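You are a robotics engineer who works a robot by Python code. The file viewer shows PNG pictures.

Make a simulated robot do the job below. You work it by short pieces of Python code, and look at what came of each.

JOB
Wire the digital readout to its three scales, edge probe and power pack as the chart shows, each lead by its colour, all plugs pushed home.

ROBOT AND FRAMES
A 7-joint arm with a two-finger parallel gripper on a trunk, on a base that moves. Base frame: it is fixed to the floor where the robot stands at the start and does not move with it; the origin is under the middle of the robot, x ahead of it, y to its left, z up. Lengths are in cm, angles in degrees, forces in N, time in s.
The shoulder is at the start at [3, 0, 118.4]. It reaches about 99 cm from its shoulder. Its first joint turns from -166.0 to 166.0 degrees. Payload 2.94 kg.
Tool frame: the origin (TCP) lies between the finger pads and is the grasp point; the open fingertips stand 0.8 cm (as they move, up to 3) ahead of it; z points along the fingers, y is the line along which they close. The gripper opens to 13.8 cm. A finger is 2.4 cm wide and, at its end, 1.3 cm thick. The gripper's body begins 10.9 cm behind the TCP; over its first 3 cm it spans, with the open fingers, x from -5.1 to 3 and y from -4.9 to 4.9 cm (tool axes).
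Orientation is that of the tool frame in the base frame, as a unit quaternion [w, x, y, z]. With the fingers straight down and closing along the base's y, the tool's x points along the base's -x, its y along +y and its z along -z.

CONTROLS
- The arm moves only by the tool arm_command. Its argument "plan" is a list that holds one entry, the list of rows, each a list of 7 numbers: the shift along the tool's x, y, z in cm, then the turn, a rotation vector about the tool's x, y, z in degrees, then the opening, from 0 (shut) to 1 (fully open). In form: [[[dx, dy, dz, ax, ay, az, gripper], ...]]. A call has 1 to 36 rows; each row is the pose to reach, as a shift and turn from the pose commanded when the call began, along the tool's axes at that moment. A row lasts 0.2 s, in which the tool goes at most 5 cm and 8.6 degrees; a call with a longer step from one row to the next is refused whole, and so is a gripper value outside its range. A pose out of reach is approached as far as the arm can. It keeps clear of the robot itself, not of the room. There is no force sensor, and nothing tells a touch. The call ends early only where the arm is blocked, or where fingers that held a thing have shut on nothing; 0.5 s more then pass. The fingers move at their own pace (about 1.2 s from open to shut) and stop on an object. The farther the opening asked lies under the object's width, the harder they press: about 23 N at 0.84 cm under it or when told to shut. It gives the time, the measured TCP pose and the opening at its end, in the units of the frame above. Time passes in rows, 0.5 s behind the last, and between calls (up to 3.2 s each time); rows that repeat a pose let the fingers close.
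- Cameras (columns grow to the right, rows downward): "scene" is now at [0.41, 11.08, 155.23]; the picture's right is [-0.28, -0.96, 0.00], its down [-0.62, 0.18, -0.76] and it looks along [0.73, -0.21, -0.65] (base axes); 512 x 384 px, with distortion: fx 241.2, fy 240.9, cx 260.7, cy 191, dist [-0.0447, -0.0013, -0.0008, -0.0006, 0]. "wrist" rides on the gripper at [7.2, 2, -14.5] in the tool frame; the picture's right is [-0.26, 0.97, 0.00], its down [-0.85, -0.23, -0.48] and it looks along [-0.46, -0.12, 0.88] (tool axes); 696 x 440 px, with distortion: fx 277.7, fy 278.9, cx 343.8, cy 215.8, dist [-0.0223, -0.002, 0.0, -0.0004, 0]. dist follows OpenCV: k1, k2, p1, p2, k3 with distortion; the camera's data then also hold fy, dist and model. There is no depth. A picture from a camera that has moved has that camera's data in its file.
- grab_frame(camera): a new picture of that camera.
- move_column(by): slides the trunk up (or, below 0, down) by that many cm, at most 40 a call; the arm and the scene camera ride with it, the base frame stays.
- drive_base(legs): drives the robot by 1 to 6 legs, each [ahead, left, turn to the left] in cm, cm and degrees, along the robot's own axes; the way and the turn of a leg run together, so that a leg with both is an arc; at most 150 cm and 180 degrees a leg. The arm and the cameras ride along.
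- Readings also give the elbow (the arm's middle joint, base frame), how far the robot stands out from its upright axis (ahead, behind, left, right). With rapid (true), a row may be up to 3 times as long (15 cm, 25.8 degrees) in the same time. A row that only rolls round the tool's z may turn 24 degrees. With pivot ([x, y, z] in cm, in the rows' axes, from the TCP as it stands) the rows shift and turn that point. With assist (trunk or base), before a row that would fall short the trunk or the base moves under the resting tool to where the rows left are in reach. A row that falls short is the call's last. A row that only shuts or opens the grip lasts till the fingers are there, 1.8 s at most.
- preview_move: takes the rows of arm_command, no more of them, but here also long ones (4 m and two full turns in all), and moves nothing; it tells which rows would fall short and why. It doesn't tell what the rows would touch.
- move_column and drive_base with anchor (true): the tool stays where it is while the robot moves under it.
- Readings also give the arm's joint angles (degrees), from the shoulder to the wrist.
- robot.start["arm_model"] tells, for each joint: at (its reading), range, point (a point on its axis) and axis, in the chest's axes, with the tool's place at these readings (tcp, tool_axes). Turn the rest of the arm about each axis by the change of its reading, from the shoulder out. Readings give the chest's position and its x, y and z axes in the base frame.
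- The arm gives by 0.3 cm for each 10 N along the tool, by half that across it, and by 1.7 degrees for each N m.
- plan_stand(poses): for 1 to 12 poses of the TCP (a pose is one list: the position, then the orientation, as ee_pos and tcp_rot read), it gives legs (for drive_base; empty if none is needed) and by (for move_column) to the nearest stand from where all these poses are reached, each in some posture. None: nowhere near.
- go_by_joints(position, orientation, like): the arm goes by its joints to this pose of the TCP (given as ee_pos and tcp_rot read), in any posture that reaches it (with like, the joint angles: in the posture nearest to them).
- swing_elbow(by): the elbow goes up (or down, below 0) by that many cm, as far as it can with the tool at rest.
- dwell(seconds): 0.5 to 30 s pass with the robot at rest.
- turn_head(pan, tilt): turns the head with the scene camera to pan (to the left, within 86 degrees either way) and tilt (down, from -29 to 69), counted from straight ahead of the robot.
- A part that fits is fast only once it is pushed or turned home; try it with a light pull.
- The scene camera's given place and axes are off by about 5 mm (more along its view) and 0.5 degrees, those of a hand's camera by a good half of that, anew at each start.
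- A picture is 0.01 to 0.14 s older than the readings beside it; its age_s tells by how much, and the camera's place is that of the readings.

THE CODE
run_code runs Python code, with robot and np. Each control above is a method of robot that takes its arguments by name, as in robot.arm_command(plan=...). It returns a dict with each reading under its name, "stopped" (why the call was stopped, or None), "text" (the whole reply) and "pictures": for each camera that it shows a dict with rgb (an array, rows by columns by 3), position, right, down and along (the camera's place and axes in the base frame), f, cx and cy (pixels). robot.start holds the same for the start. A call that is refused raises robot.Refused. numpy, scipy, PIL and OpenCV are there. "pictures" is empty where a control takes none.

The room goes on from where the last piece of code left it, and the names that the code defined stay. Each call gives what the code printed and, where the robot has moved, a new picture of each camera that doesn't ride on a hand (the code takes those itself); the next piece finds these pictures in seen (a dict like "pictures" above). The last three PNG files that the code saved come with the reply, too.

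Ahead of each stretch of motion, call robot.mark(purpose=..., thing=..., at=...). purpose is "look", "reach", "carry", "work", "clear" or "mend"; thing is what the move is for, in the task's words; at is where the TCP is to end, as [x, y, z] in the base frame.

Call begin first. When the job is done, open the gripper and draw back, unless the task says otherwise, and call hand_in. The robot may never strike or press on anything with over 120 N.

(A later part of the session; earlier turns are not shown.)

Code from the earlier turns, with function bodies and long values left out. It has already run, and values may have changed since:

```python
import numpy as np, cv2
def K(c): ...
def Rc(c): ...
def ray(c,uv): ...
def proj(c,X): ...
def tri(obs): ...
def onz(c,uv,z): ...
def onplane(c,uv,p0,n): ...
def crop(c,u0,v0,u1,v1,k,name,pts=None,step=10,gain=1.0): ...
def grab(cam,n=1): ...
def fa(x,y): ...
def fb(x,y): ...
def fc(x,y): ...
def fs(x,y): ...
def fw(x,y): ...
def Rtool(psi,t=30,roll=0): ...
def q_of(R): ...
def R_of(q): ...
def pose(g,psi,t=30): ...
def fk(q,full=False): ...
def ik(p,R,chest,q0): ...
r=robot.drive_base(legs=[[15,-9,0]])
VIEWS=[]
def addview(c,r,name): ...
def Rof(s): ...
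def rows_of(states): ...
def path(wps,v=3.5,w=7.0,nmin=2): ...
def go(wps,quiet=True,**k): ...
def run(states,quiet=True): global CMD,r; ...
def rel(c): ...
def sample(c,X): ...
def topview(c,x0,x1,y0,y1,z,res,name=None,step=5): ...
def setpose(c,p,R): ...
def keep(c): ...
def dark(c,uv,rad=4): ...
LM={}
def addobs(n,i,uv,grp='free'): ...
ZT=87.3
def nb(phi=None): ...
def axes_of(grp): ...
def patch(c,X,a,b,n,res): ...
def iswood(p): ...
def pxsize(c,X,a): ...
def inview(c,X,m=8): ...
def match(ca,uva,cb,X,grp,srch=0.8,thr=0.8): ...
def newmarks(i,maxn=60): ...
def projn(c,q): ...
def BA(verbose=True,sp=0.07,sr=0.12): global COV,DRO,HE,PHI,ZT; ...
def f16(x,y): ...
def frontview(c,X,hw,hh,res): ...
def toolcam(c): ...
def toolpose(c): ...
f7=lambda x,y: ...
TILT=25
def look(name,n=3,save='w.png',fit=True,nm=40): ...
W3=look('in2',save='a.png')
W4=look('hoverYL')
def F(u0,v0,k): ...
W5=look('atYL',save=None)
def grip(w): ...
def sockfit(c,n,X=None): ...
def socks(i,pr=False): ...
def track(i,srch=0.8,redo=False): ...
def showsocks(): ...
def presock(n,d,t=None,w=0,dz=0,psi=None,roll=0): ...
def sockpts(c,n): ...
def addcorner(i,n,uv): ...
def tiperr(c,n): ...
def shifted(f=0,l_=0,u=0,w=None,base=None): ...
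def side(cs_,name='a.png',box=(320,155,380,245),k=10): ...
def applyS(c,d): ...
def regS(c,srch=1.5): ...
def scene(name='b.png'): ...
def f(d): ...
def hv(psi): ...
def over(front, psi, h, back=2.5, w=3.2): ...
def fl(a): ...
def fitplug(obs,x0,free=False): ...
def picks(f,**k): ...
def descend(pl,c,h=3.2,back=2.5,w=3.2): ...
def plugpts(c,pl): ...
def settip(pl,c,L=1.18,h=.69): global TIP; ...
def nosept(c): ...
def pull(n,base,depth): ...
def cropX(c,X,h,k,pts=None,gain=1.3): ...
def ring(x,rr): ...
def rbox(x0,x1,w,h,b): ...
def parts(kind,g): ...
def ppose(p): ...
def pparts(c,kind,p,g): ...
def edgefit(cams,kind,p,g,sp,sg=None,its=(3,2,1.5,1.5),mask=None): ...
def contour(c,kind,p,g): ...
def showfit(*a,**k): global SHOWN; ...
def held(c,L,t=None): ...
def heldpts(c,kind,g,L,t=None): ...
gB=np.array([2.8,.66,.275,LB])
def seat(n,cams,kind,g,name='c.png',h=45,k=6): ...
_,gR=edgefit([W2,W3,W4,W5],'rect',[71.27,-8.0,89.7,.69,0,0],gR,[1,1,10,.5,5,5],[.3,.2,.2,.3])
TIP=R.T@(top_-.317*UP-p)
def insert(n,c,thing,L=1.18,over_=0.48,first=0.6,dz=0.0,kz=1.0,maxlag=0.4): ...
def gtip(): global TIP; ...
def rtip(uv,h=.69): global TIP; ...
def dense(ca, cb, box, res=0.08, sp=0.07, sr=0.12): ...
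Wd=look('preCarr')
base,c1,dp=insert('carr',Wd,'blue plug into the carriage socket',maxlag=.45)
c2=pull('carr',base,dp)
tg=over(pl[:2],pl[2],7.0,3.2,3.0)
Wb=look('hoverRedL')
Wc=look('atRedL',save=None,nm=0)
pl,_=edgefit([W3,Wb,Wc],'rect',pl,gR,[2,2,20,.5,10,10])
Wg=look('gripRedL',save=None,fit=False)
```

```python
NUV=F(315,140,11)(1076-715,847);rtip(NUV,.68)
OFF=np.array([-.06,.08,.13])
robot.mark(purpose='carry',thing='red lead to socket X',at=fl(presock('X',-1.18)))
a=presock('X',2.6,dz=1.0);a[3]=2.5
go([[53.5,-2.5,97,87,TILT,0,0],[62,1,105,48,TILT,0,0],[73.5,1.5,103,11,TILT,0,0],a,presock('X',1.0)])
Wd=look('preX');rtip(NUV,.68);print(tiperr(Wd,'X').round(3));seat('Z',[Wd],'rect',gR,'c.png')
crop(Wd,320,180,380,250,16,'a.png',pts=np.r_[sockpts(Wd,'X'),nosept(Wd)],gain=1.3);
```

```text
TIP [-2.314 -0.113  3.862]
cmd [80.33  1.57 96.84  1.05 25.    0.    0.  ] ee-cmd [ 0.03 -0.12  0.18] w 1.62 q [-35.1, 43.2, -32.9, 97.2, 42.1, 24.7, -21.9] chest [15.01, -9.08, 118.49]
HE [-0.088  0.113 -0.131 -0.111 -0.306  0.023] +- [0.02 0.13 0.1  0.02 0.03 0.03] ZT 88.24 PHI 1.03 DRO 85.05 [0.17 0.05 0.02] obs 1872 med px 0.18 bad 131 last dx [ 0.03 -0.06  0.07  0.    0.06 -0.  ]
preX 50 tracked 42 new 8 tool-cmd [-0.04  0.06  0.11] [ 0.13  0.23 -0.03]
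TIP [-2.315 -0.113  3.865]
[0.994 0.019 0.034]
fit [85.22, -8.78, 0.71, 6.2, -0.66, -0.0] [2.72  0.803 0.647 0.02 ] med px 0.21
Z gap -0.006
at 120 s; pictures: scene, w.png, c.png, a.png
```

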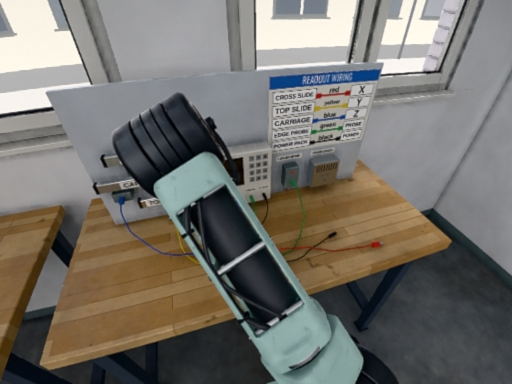

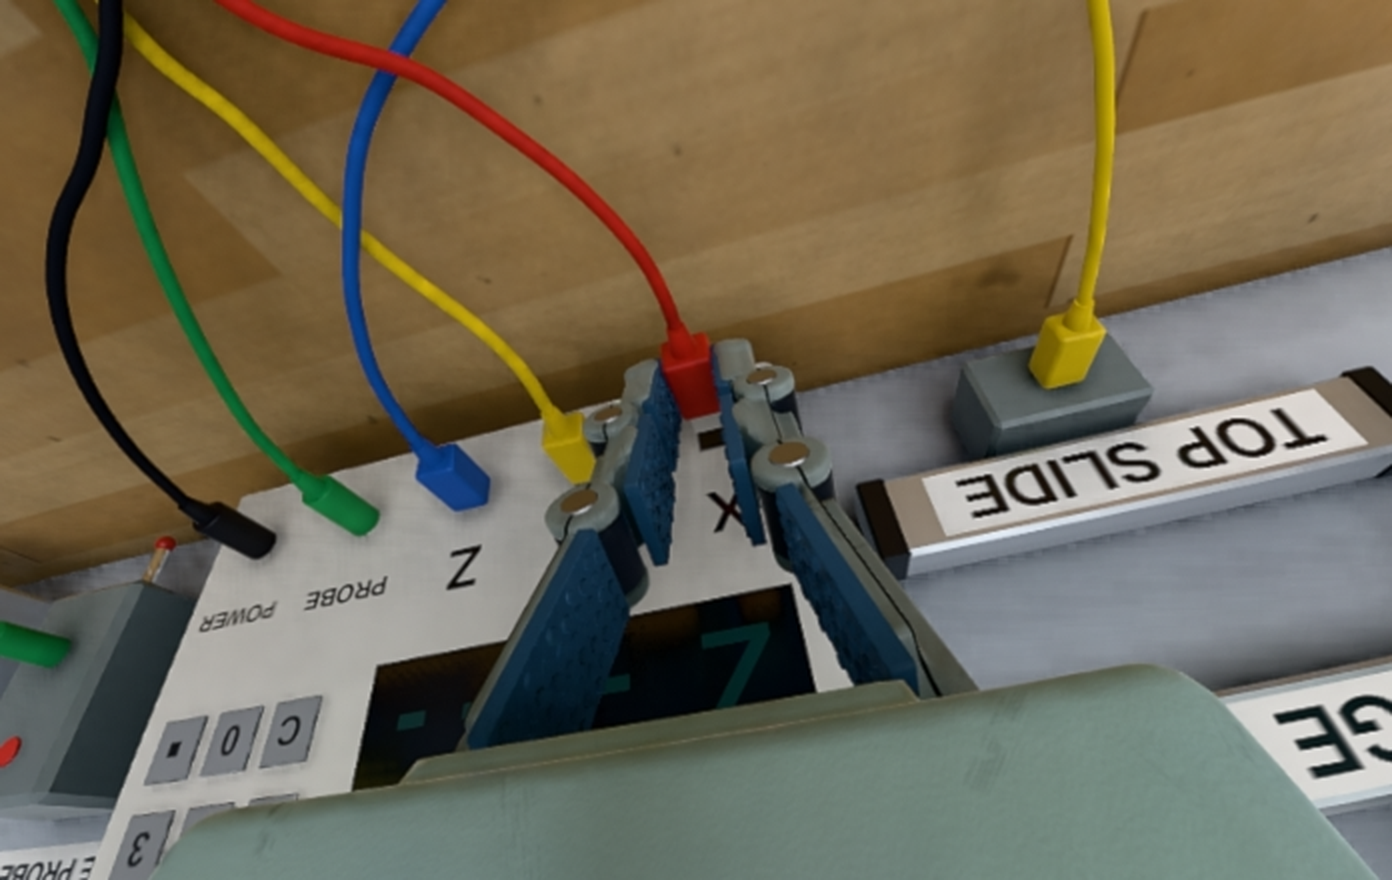

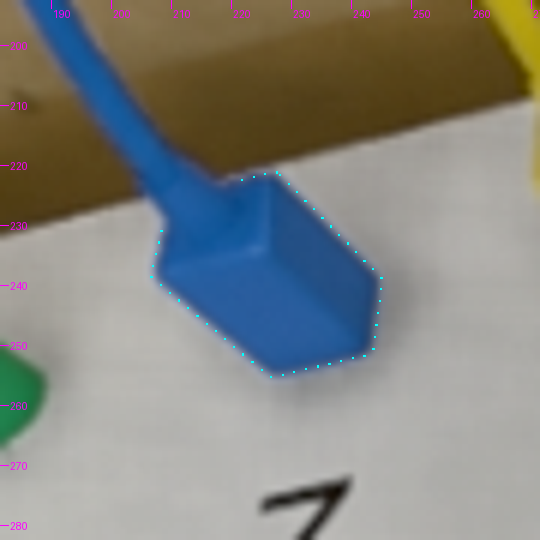

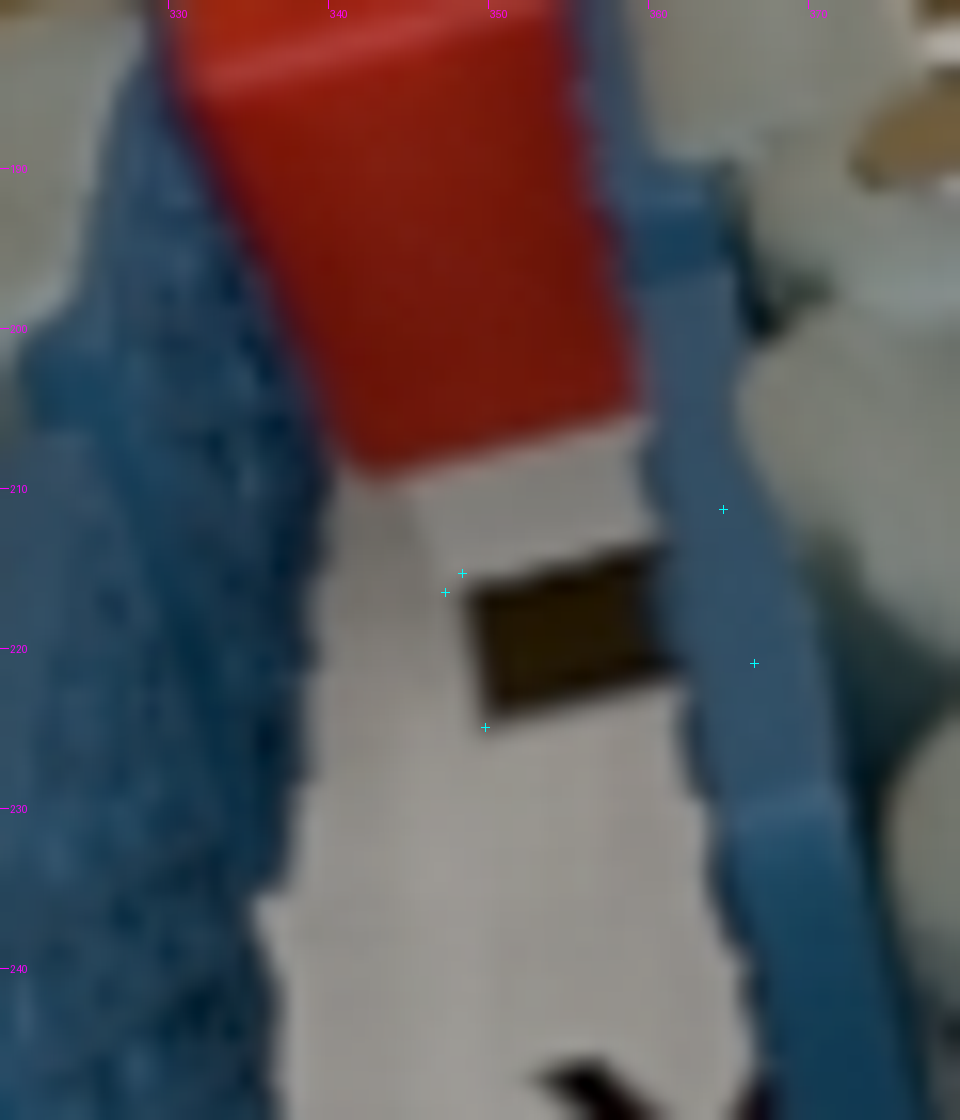

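```python
TIP[1]=-.09
base,c1,dp=insert('X',Wd,'red plug into socket X',maxlag=.47)
side([Wd,c1]);assert dp>1.08
c2=pull('X',base,dp);side([Wd,c1,c2],k=8);S=scene();topview(S,46,68,-62,-28,ZT+.7,0.03,'c.png',2);
```

```text
err [ 0.994 -0.004  0.033]
cmd [81.92  1.59 96.84  1.05 25.    0.    0.  ] ee-cmd [-0.31  0.01  0.14] w 1.62 q [-34.2, 45.2, -33.1, 93.5, 41.5, 26.9, -21.0] chest [14.96, -9.07, 118.49]
lag 0.34
slip px [0 0] 0.97
cmd [82.98  1.61 96.75  1.05 25.    0.    0.  ] ee-cmd [-0.39  0.08  0.28] w 1.62 q [-33.8, 46.6, -33.4, 91.1, 41.1, 28.3, -20.0] chest [14.81, -9.01, 118.45]
HE [-0.086  0.121 -0.136 -0.102 -0.307  0.02 ] +- [0.02 0.13 0.1  0.02 0.03 0.03] ZT 88.25 PHI 1.00 DRO 85.05 [0.17 0.05 0.02] obs 1915 med px 0.18 bad 131 last dx [ 0.04  0.08  0.09 -0.08  0.23 -0.01]
homeX 51 tracked 40 new 0 tool-cmd [-0.43  0.05  0.19] [ 0.11  0.74 -0.02]
home [-1.254 -0.002  0.08 ] lag 0.42
cmd [82.46  1.6  96.89  1.05 25.    0.    0.  ] ee-cmd [0.11 0.09 0.12] w 1.62 q [-34.9, 46.6, -34.7, 92.0, 43.5, 27.9, -21.8] chest [15.03, -9.0, 118.53]
HE [-0.084  0.128 -0.139 -0.095 -0.306  0.02 ] +- [0.02 0.13 0.1  0.02 0.03 0.03] ZT 88.25 PHI 0.98 DRO 85.05 [0.17 0.05 0.02] obs 1957 med px 0.18 bad 134 last dx [ 0.09  0.04  0.09  0.1   0.08 -0.12]
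pullX 52 tracked 42 new 0 tool-cmd [0.08 0.07 0.03] [ 0.1   0.31 -0.05]
pull [-1.258e+00 -1.000e-03  7.700e-02]
at 123 s; pictures: scene, a.png, b.png, c.png
```

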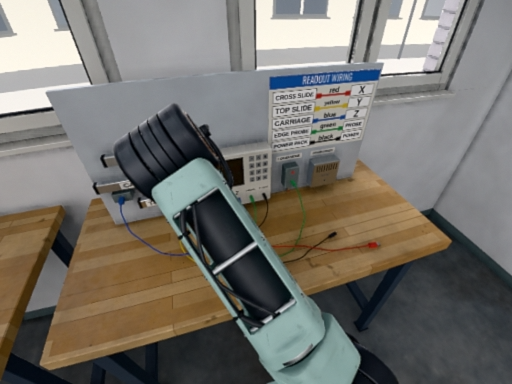

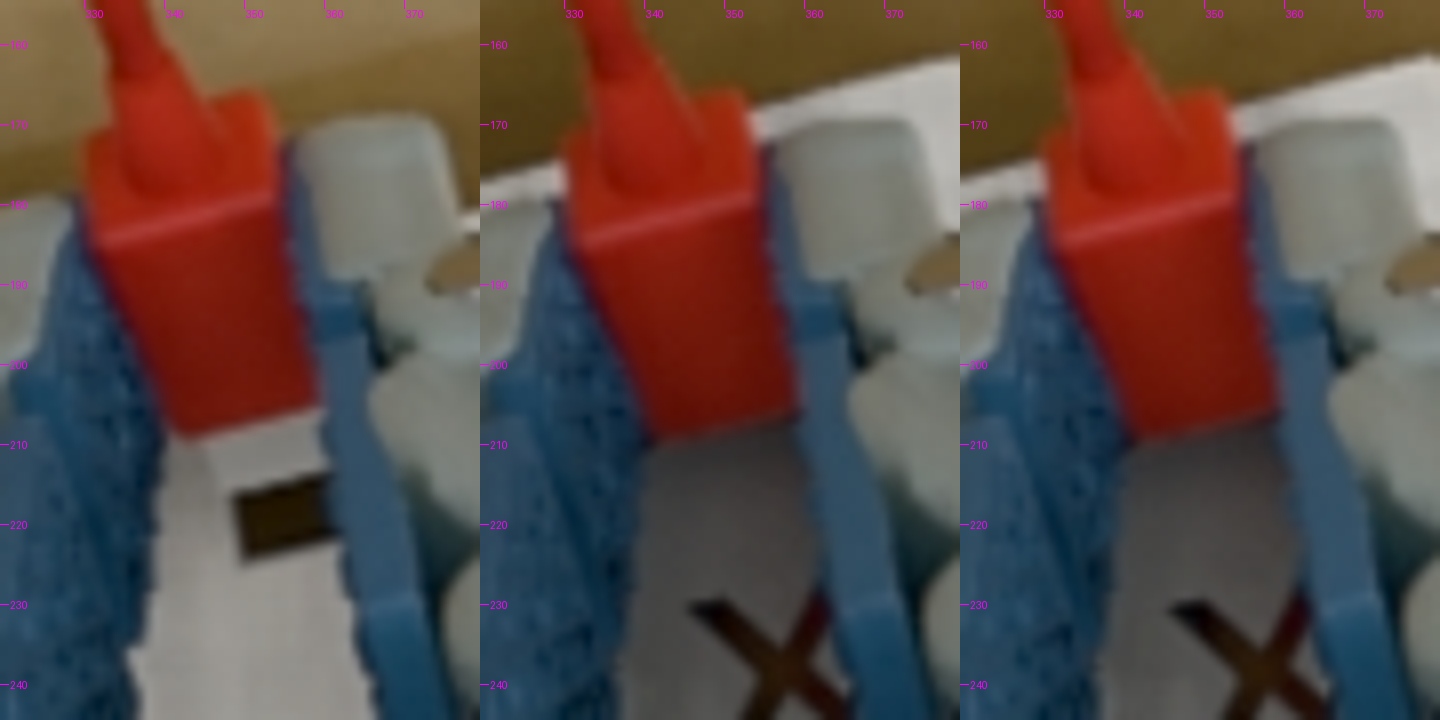

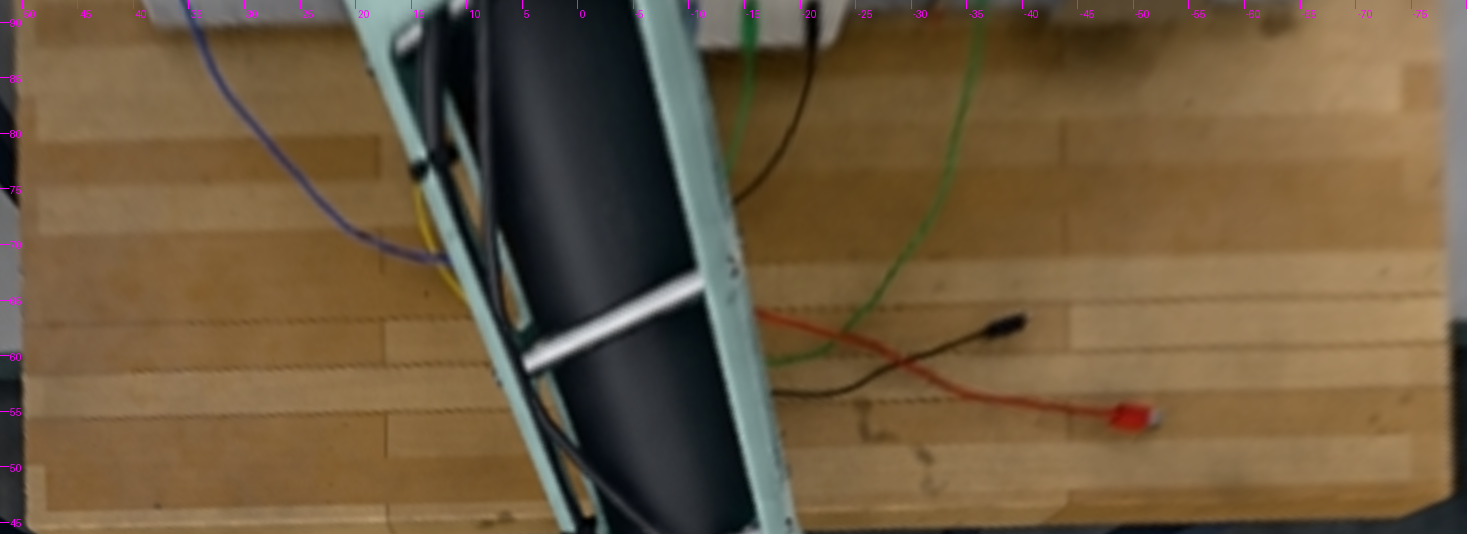

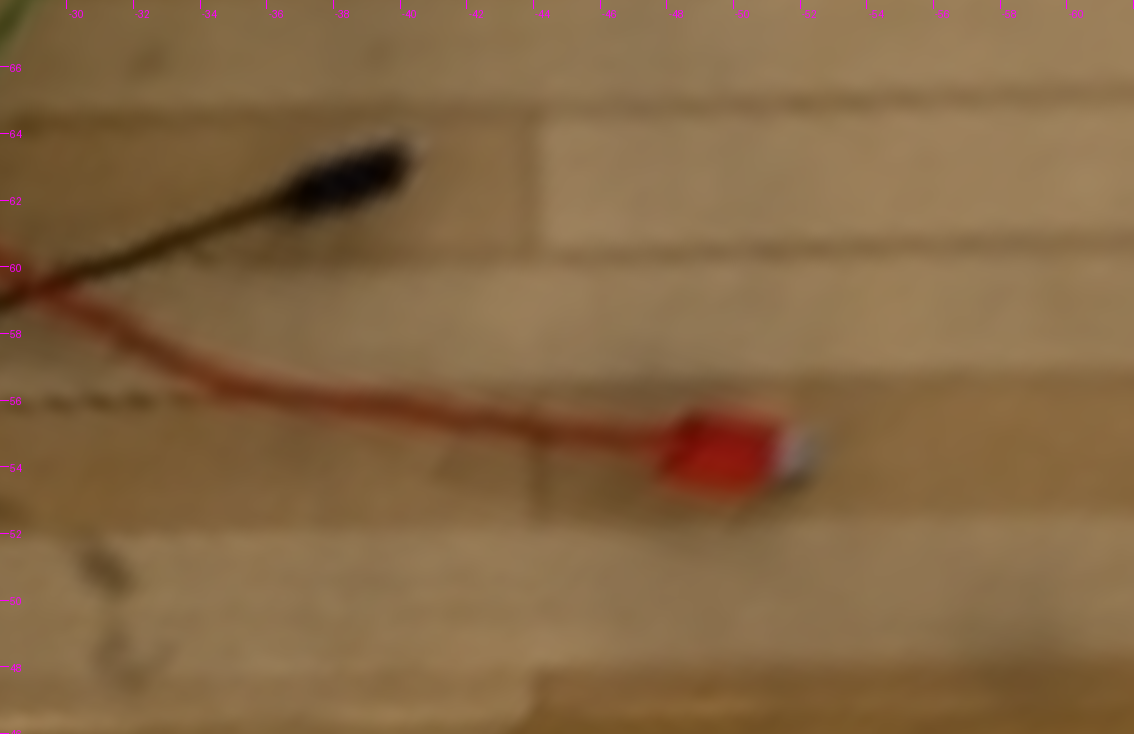

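```python
robot.mark(purpose='clear',thing='red plug in socket X',at=fl(shifted(-2,0,3.5)))
grip(3.0)
tg=over((54.4,-51.1),-96,7.0,3.2,3.0)
robot.mark(purpose='reach',thing='red lead, other plug',at=fl(tg))
go([shifted(-1.8,0,3.4),[73,-11,103.5,-18,TILT,0,3.0],[59,-41,100.5,-64,TILT,0,3.0]]);Wa=look('toRedR',nm=80);WredA=Wa
pl,_=edgefit([Wa],'rect',[54.5,-50.9,-96,.69,0,0],gR,[2,2,20,.05,1,1],its=(6,4,3,2,1.5));showfit([Wa],'rect',pl,gR,'a.png',38,9)
assert np.hypot(pl[0]-54.4,pl[1]+51.1)<.8
go([over(pl[:2],pl[2],7.0,3.2,3.0)]);Wb=look('hoverRedR',save=None,nm=80)
pl,_=edgefit([Wa,Wb],'rect',pl,gR,[2,2,20,.5,10,10]);showfit([Wa,Wb],'rect',pl,gR,'a.png',38,9)
```

```text
cmd [82.46  1.6  96.89  1.05 25.    0.    3.  ] ee-cmd [-0.02  0.07  0.18] w 2.99 q [-35.0, 46.4, -34.8, 92.1, 43.4, 27.9, -21.8] chest [14.93, -9.02, 118.49]
cmd [ 59.  -41.  100.5 -64.   25.    0.    3. ] ee-cmd [-0.07 -0.01  0.19] w 2.99 q [-15.3, 36.4, -57.8, 117.7, 45.0, 24.4, -5.7] chest [14.94, -9.01, 118.46]
HE [-0.085  0.136 -0.145 -0.094 -0.303  0.021] +- [0.02 0.13 0.1  0.02 0.03 0.03] ZT 88.26 PHI 0.99 DRO 85.05 [0.16 0.05 0.02] obs 1989 med px 0.18 bad 134 last dx [-0.03  0.02  0.02  0.04 -0.07 -0.02]
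toRedR 53 tracked 29 new 21 tool-cmd [0.01 0.1  0.09] [ 0.22 -0.04  0.07]
fit [54.35, -50.88, -99.27, 0.68, 0.19, 0.2] [2.72  0.803 0.647 1.166] med px 0.1295
cmd [ 54.87 -47.72  95.26 -99.27  25.     0.     3.  ] ee-cmd [-0.05  0.08  0.11] w 2.99 q [-11.2, 58.4, -65.6, 107.5, 51.0, 37.3, 25.4] chest [14.84, -9.06, 118.27]
HE [-0.093  0.117 -0.137 -0.096 -0.298  0.015] +- [0.02 0.13 0.1  0.02 0.03 0.03] ZT 88.24 PHI 0.99 DRO 85.05 [0.16 0.05 0.02] obs 2011 med px 0.18 bad 135 last dx [-0.02  0.18 -0.09 -0.01  0.06 -0.03]
hoverRedR 54 tracked 18 new 43 tool-cmd [-0.06 -0.02  0.06] [ 0.22  0.19 -0.16]
fit [54.32, -51.06, -100.14, 0.52, -1.24, -0.9] [2.72  0.803 0.647 1.166] med px 0.175
at 129 s; pictures: scene, w.png, a.png
```

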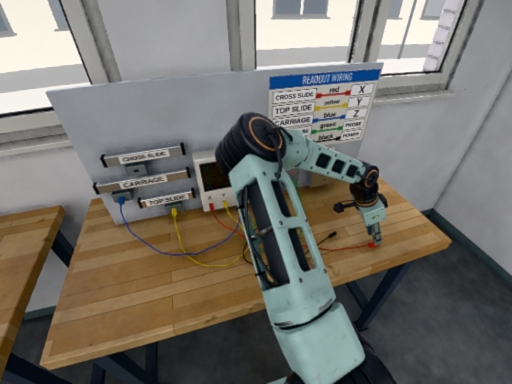

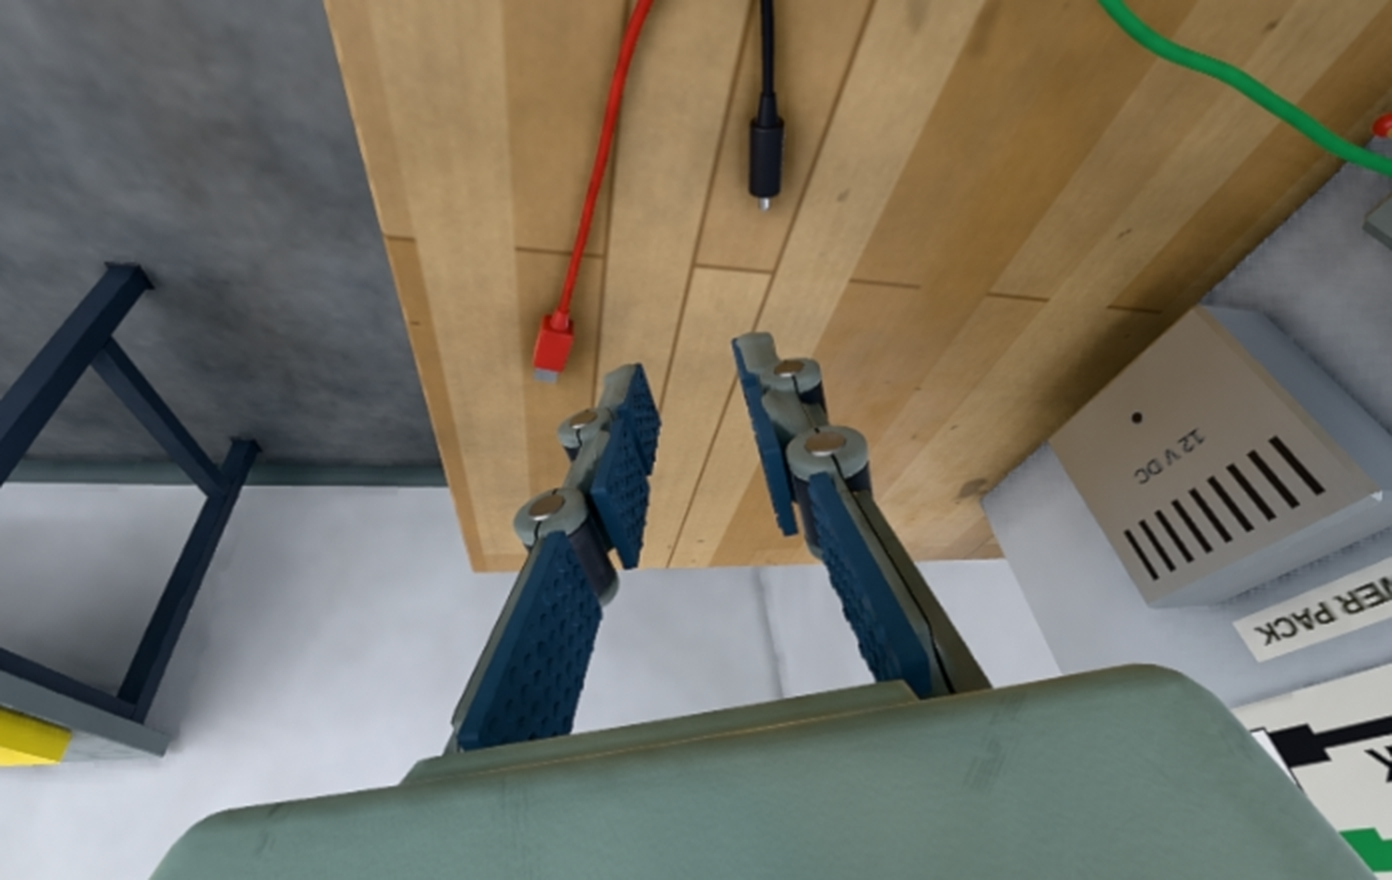

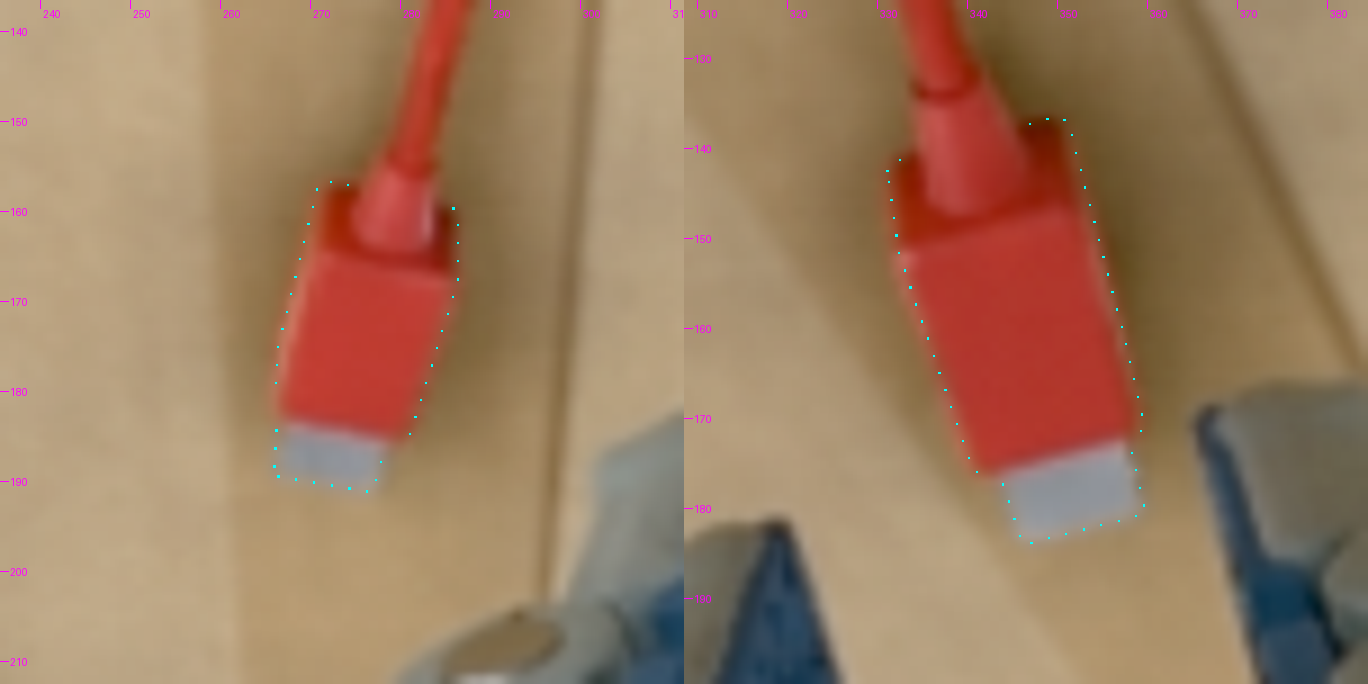

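```python
Wb2=dense(Wa,Wb,(48.5,80,-70,-36))
pl,_=edgefit([Wa,Wb2],'rect',[54.35,-50.88,-99.8,.69,0,0],gR,[2,2,20,.02,.5,.5])
descend(pl,Wb2,h=3.2,back=2.5,w=3.0);Wc=look('atRedR',save=None,nm=0);Wc2=dense(Wa,Wc,(48.5,80,-66,-38))
grip(0);Wg=look('gripRedR',save=None,fit=False)
side([Wc,Wg],'a.png',box=(315,140,380,235),k=11)
```

```text
dense [-0.007  0.007 -0.018 -0.034  0.005  0.005] 7767 0.98
fit [54.34, -50.9, -100.05, 0.68, -0.12, -0.07] [2.72  0.803 0.647 1.166] med px 0.21
cmd [  54.84  -48.42   91.39 -100.05   25.      0.      3.  ] ee-cmd [-0.21  0.06  0.1 ] w 2.99 q [-7.9, 61.6, -61.0, 106.3, 53.7, 33.9, 25.4] chest [14.84, -9.06, 118.27]
HE [-0.092  0.117 -0.135 -0.096 -0.301  0.016] +- [0.02 0.13 0.1  0.02 0.03 0.03] ZT 88.24 PHI 0.99 DRO 85.05 [0.16 0.05 0.02] obs 2053 med px 0.18 bad 137 last dx [ 0.   -0.07  0.04  0.05  0.06 -0.09]
atRedR 55 tracked 27 new 0 tool-cmd [-0.06 -0.    0.07] [ 0.08  0.29 -0.19]
dense [-0.012 -0.009 -0.004  0.008 -0.042 -0.031] 6006 1.24
cmd [  54.84  -48.42   91.39 -100.05   25.      0.      0.  ] ee-cmd [-0.18  0.07  0.11] w 1.6 q [-7.9, 61.6, -61.1, 106.2, 53.7, 33.9, 25.4] chest [14.84, -9.05, 118.27]
at 131 s; pictures: scene, a.png
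```

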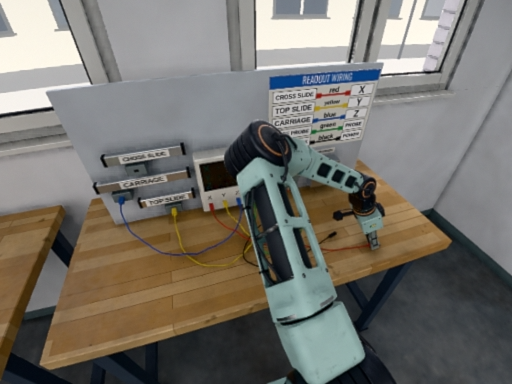

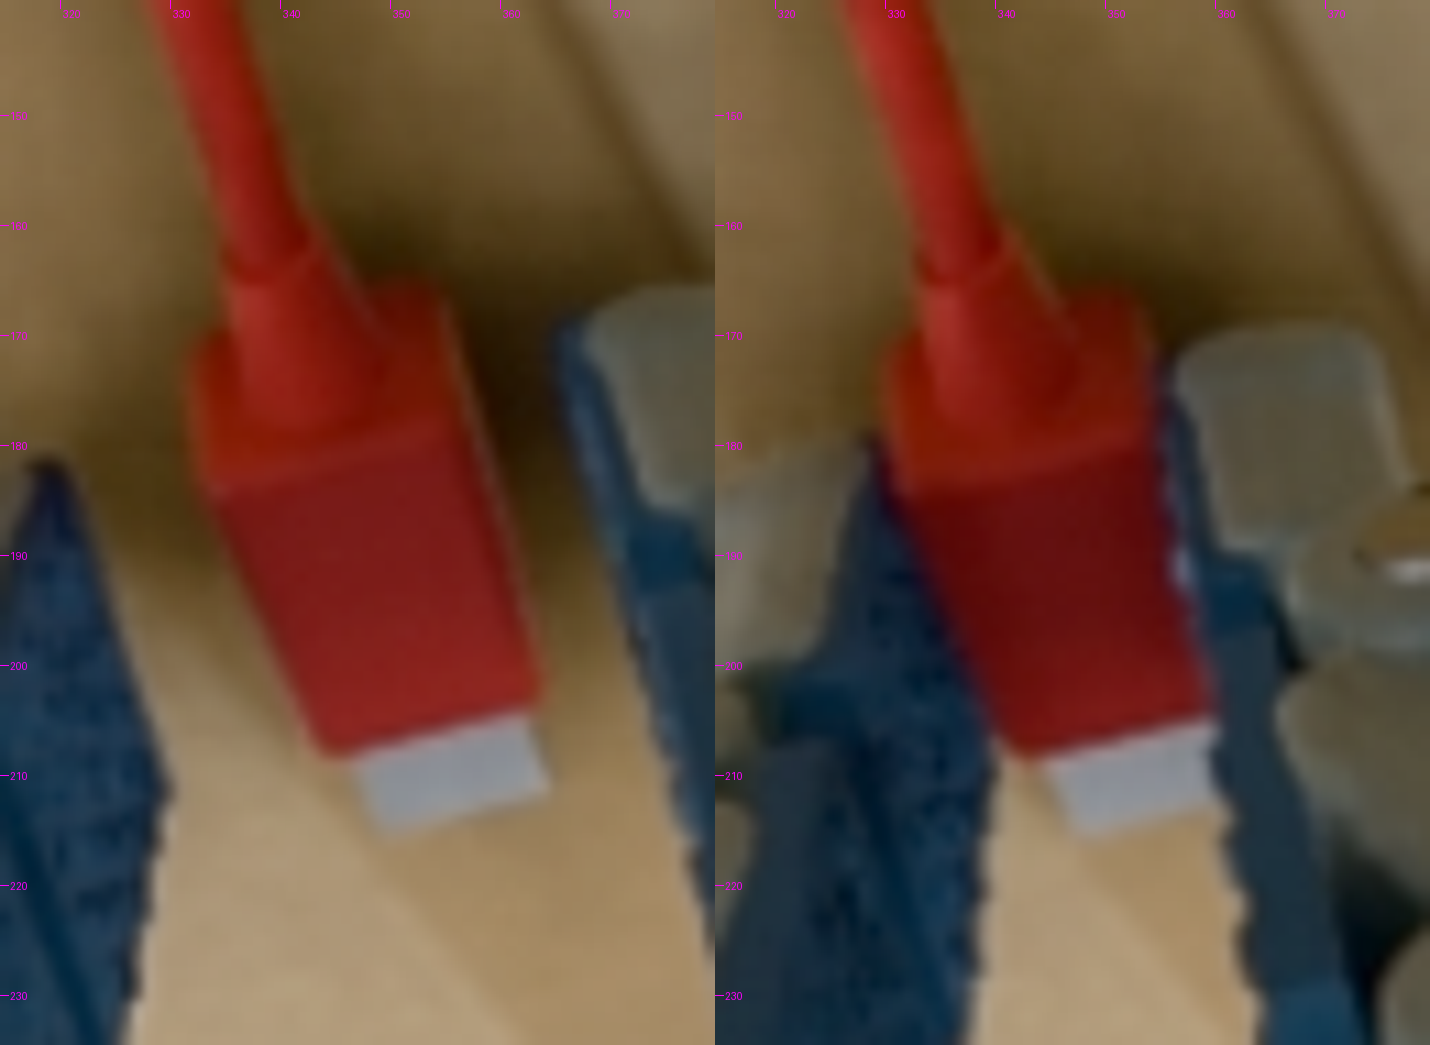

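```python
NUV=F(315,140,11)(1078-715,843);rtip(NUV,.68)
robot.mark(purpose='carry',thing='red lead to the cross slide',at=fl(presock('cross',-1.18)))
a=presock('cross',3.0);a[3]=-1;a[1]-=.6
go([[56.3,-45.5,96.5,-94,TILT,0,0],[64,-27,109,-58,TILT,0,0],[71,2,116,-22,TILT,0,0],[76,18,115.8,-6,TILT,0,0],a,presock('cross',1.0)])
Wd=look('preCross');rtip(NUV,.68);print(tiperr(Wd,'cross').round(3),list(LM['cross']['obs']),[(n,round(LM[n]['X']@nb()[0],2)) for n in('top','carr','cross')]);seat('X',[Wd],'rect',gR,'c.png')
crop(Wd,320,180,380,250,16,'a.png',pts=np.r_[sockpts(Wd,'cross'),nosept(Wd)],gain=1.3);
```

```text
TIP [-2.292 -0.093  3.874]
cmd [ 81.83  22.69 115.3    0.99  25.     0.     0.  ] ee-cmd [ 0.12 -0.04  0.11] w 1.64 q [-57.7, 52.0, -59.0, 60.0, 38.3, 62.6, 10.1] chest [14.82, -9.06, 118.3]
HE [-0.093  0.109 -0.128 -0.099 -0.299  0.015] +- [0.02 0.13 0.1  0.02 0.03 0.03] ZT 88.23 PHI 0.99 DRO 85.05 [0.16 0.05 0.02] obs 2075 med px 0.18 bad 136 last dx [ 0.03 -0.05 -0.06 -0.05 -0.02 -0.02]
preCross 56 tracked 21 new 2 tool-cmd [0.01 0.06 0.2 ] [ 0.03 -0.15 -0.37]
TIP [-2.29  -0.092  3.886]
[ 0.919  0.047 -0.072] [0, 2] [('top', np.float64(87.0)), ('carr', np.float64(86.85)), ('cross', np.float64(86.87))]
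fit [84.99, 1.62, 1.58, 6.21, 0.55, 0.0] [2.72  0.803 0.647 0.02 ] med px 0.19949999999999998
X gap 0.017
at 137 s; pictures: scene, w.png, c.png, a.png
```

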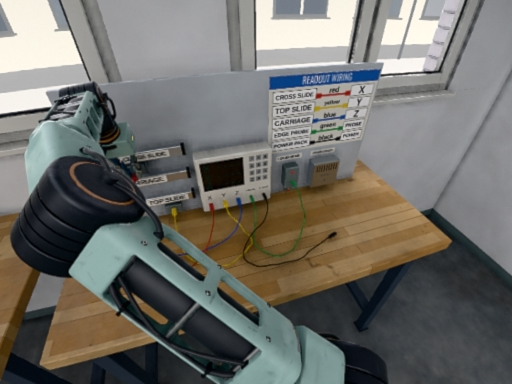

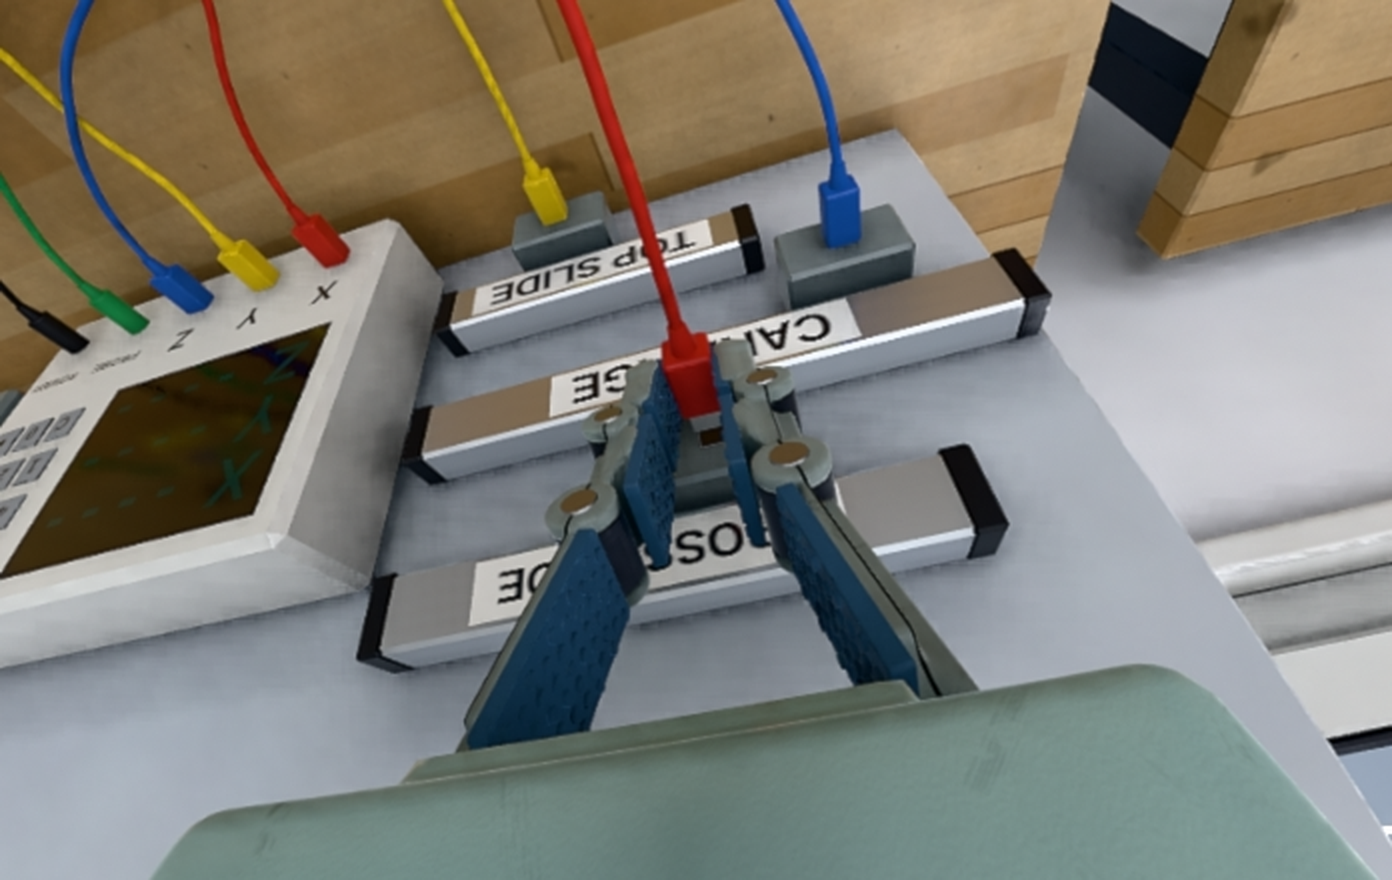

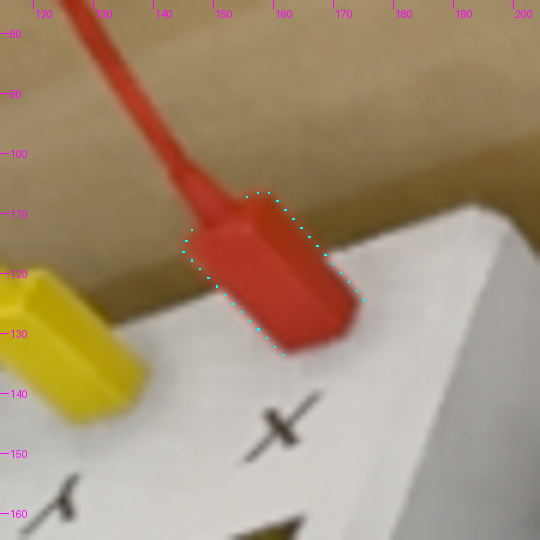

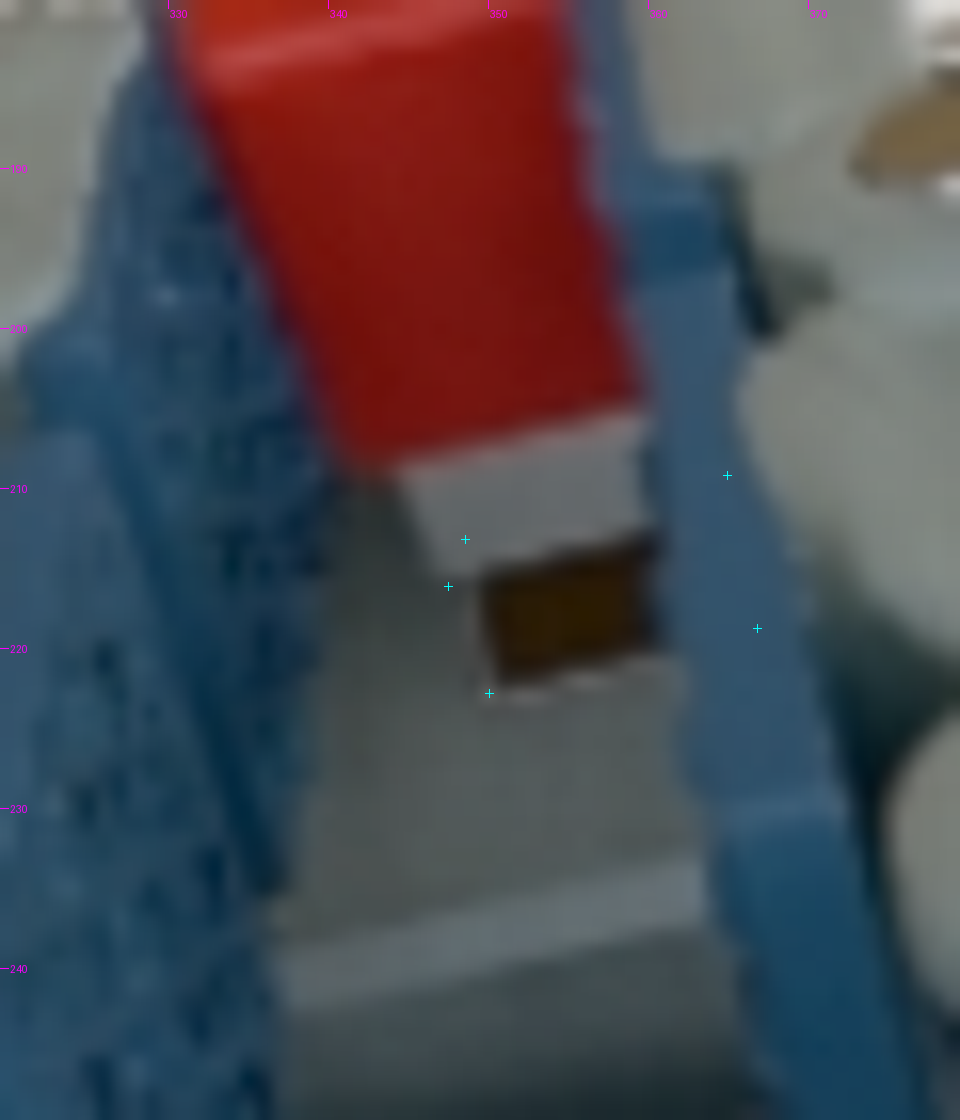

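```python
seat('carr',[Wd],'rect',gR,'c.png')
base,c1,dp=insert('cross',Wd,'red plug into the cross slide socket',maxlag=.5,kz=.7)
side([Wd,c1]);assert dp>1.08
c2=pull('cross',base,dp);side([Wd,c1,c2],k=8);S=scene()
```

```text
fit [86.38, 30.29, 1.44, 15.13, -0.25, 0.0] [2.72  0.803 0.647 0.02 ] med px 0.26949999999999996
carr gap -0.038
err [ 0.919  0.047 -0.072]
cmd [ 83.35  22.76 115.2    0.99  25.     0.     0.  ] ee-cmd [-0.26  0.02  0.21] w 1.64 q [-54.5, 53.9, -57.8, 55.1, 38.7, 64.6, 10.4] chest [14.92, -9.02, 118.44]
lag 0.38
slip px [ 0 -1] 0.93
cmd [ 84.41  22.78 115.14   0.99  25.     0.     0.  ] ee-cmd [-0.43 -0.04  0.24] w 1.64 q [-52.2, 55.2, -57.1, 51.4, 39.0, 66.3, 11.1] chest [14.9, -9.0, 118.33]
HE [-0.093  0.109 -0.128 -0.099 -0.304  0.018] +- [0.02 0.13 0.1  0.02 0.03 0.03] ZT 88.23 PHI 0.99 DRO 85.05 [0.16 0.05 0.02] obs 2098 med px 0.18 bad 137 last dx [-0.04  0.    0.05 -0.01 -0.03 -0.12]
homecross 57 tracked 22 new 0 tool-cmd [-0.46  0.07  0.29] [-0.07  0.46  0.05]
home [-1.155 -0.045  0.029] lag 0.55
cmd [ 83.79  22.77 115.24   0.99  25.     0.     0.  ] ee-cmd [ 0.15 -0.04  0.1 ] w 1.64 q [-53.5, 54.4, -57.3, 53.7, 38.7, 64.6, 10.6] chest [15.0, -9.01, 118.39]
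HE [-0.093  0.111 -0.13  -0.099 -0.304  0.018] +- [0.02 0.13 0.1  0.02 0.03 0.03] ZT 88.23 PHI 0.99 DRO 85.05 [0.16 0.05 0.02] obs 2118 med px 0.18 bad 142 last dx [-0.01  0.02  0.01  0.01 -0.03  0.03]
pullcross 58 tracked 20 new 0 tool-cmd [0.09 0.06 0.15] [ 0.03 -0.34  0.13]
pull [-1.121 -0.035  0.019]
at 140 s; pictures: scene, c.png, a.png, b.png
```

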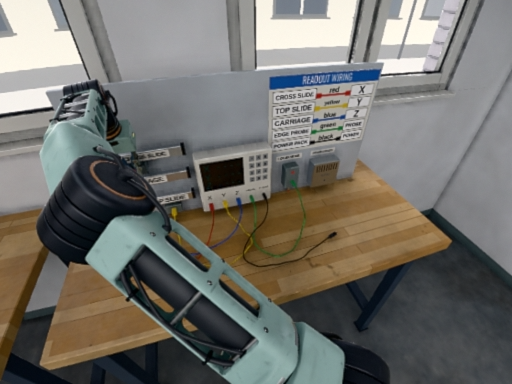

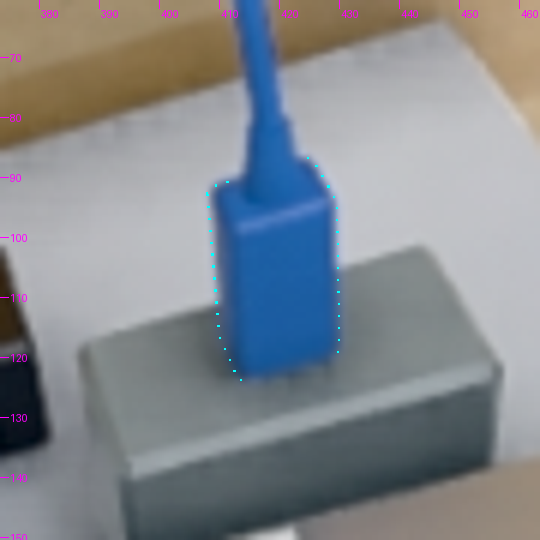

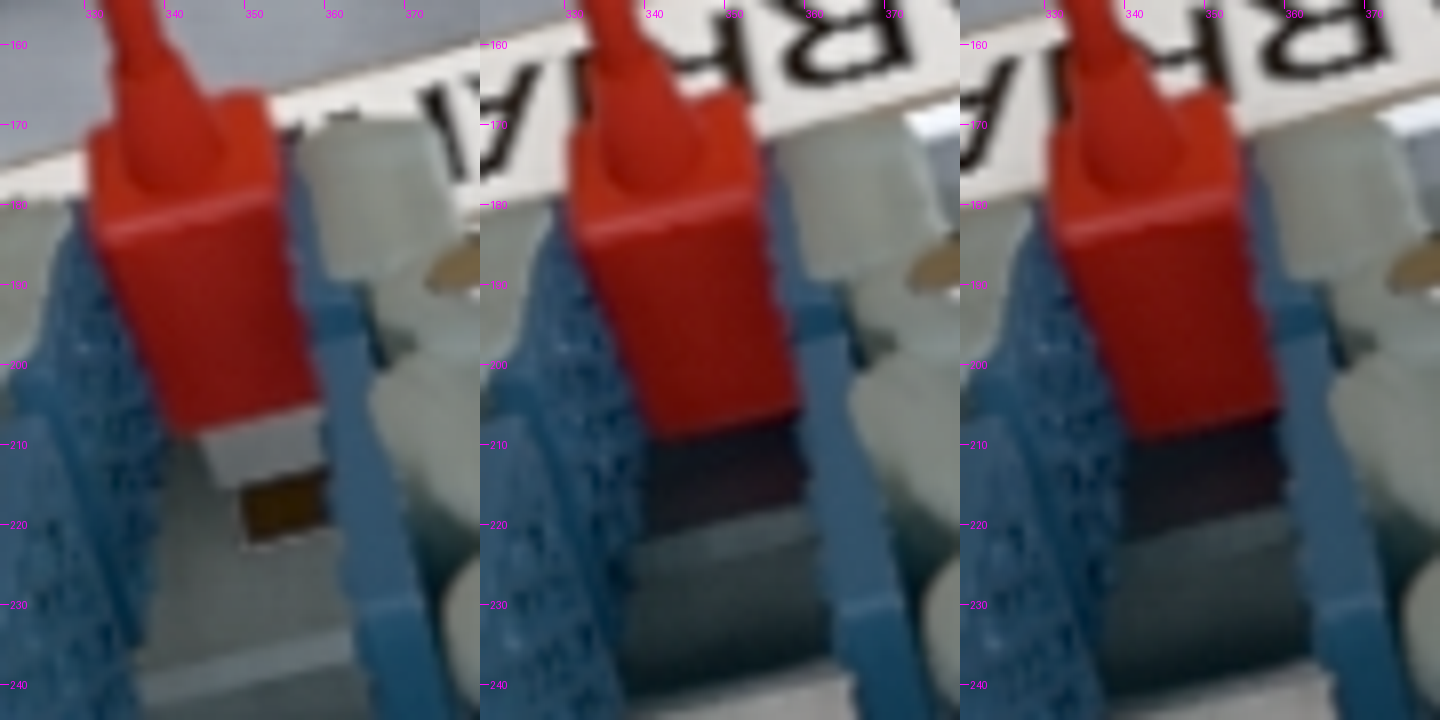

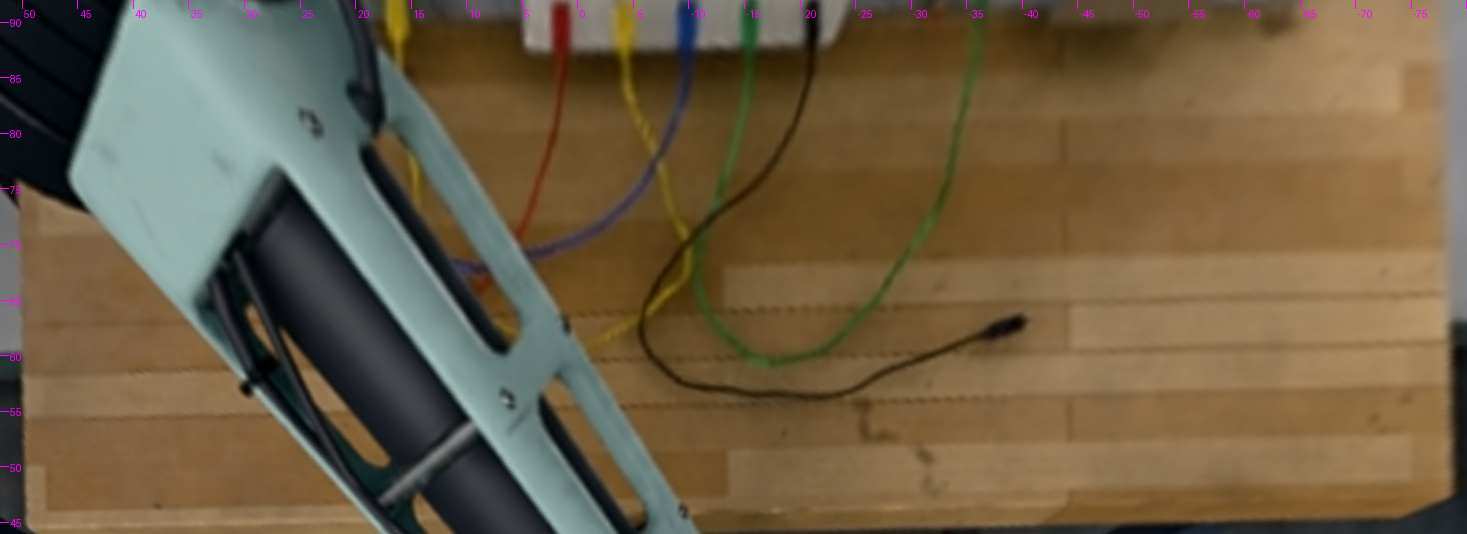

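```python
pBR,_=edgefit([WredA,VIEWS[25]],'round',[63.1,-40.0,-77,.72,0,0],gB,[2,2,20,.2,3,1e-4],its=(6,4,3,2,1.5))
robot.mark(purpose='clear',thing='red plug in the cross slide',at=fl(shifted(-2,0,3.5)))
grip(3.0)
tg=over(pBR[:2],pBR[2],6.8,3.2,3.0)
robot.mark(purpose='reach',thing='black lead, free plug',at=fl(tg))
go([shifted(-2.0,0,3.0),[77.5,13,118,-10,TILT,0,3.0]]);Wx=look('leaveCross');seat('cross',[Wx],'rect',gR,'c.png')
```

```text
fit [63.11, -39.77, -74.98, 0.73, -3.71, -0.0] [2.8   0.66  0.275 0.7  ] med px 0.098
cmd [ 83.79  22.77 115.24   0.99  25.     0.     3.  ] ee-cmd [ 0.   -0.1   0.09] w 2.99 q [-53.2, 54.3, -57.1, 53.4, 38.8, 65.1, 10.5] chest [14.95, -9.02, 118.39]
cmd [ 77.5  13.  118.  -10.   25.    0.    3. ] ee-cmd [-0.12 -0.19  0.18] w 2.99 q [-66.1, 42.1, -67.6, 79.3, 33.9, 58.8, 11.3] chest [14.98, -9.12, 118.28]
HE [-0.092  0.124 -0.142 -0.098 -0.307  0.02 ] +- [0.02 0.13 0.1  0.02 0.03 0.03] ZT 88.25 PHI 0.99 DRO 85.05 [0.16 0.05 0.02] obs 2154 med px 0.18 bad 141 last dx [-0.09  0.06  0.08  0.04  0.03  0.03]
leaveCross 59 tracked 34 new 5 tool-cmd [-0.05 -0.05  0.23] [ 0.04 -0.2   0.29]
fit [86.46, 22.75, 1.82, 24.64, -1.13, 0.0] [2.72  0.803 0.647 0.02 ] med px 0.3465
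cross gap 0.03
at 142 s; pictures: scene, w.png, c.png
```

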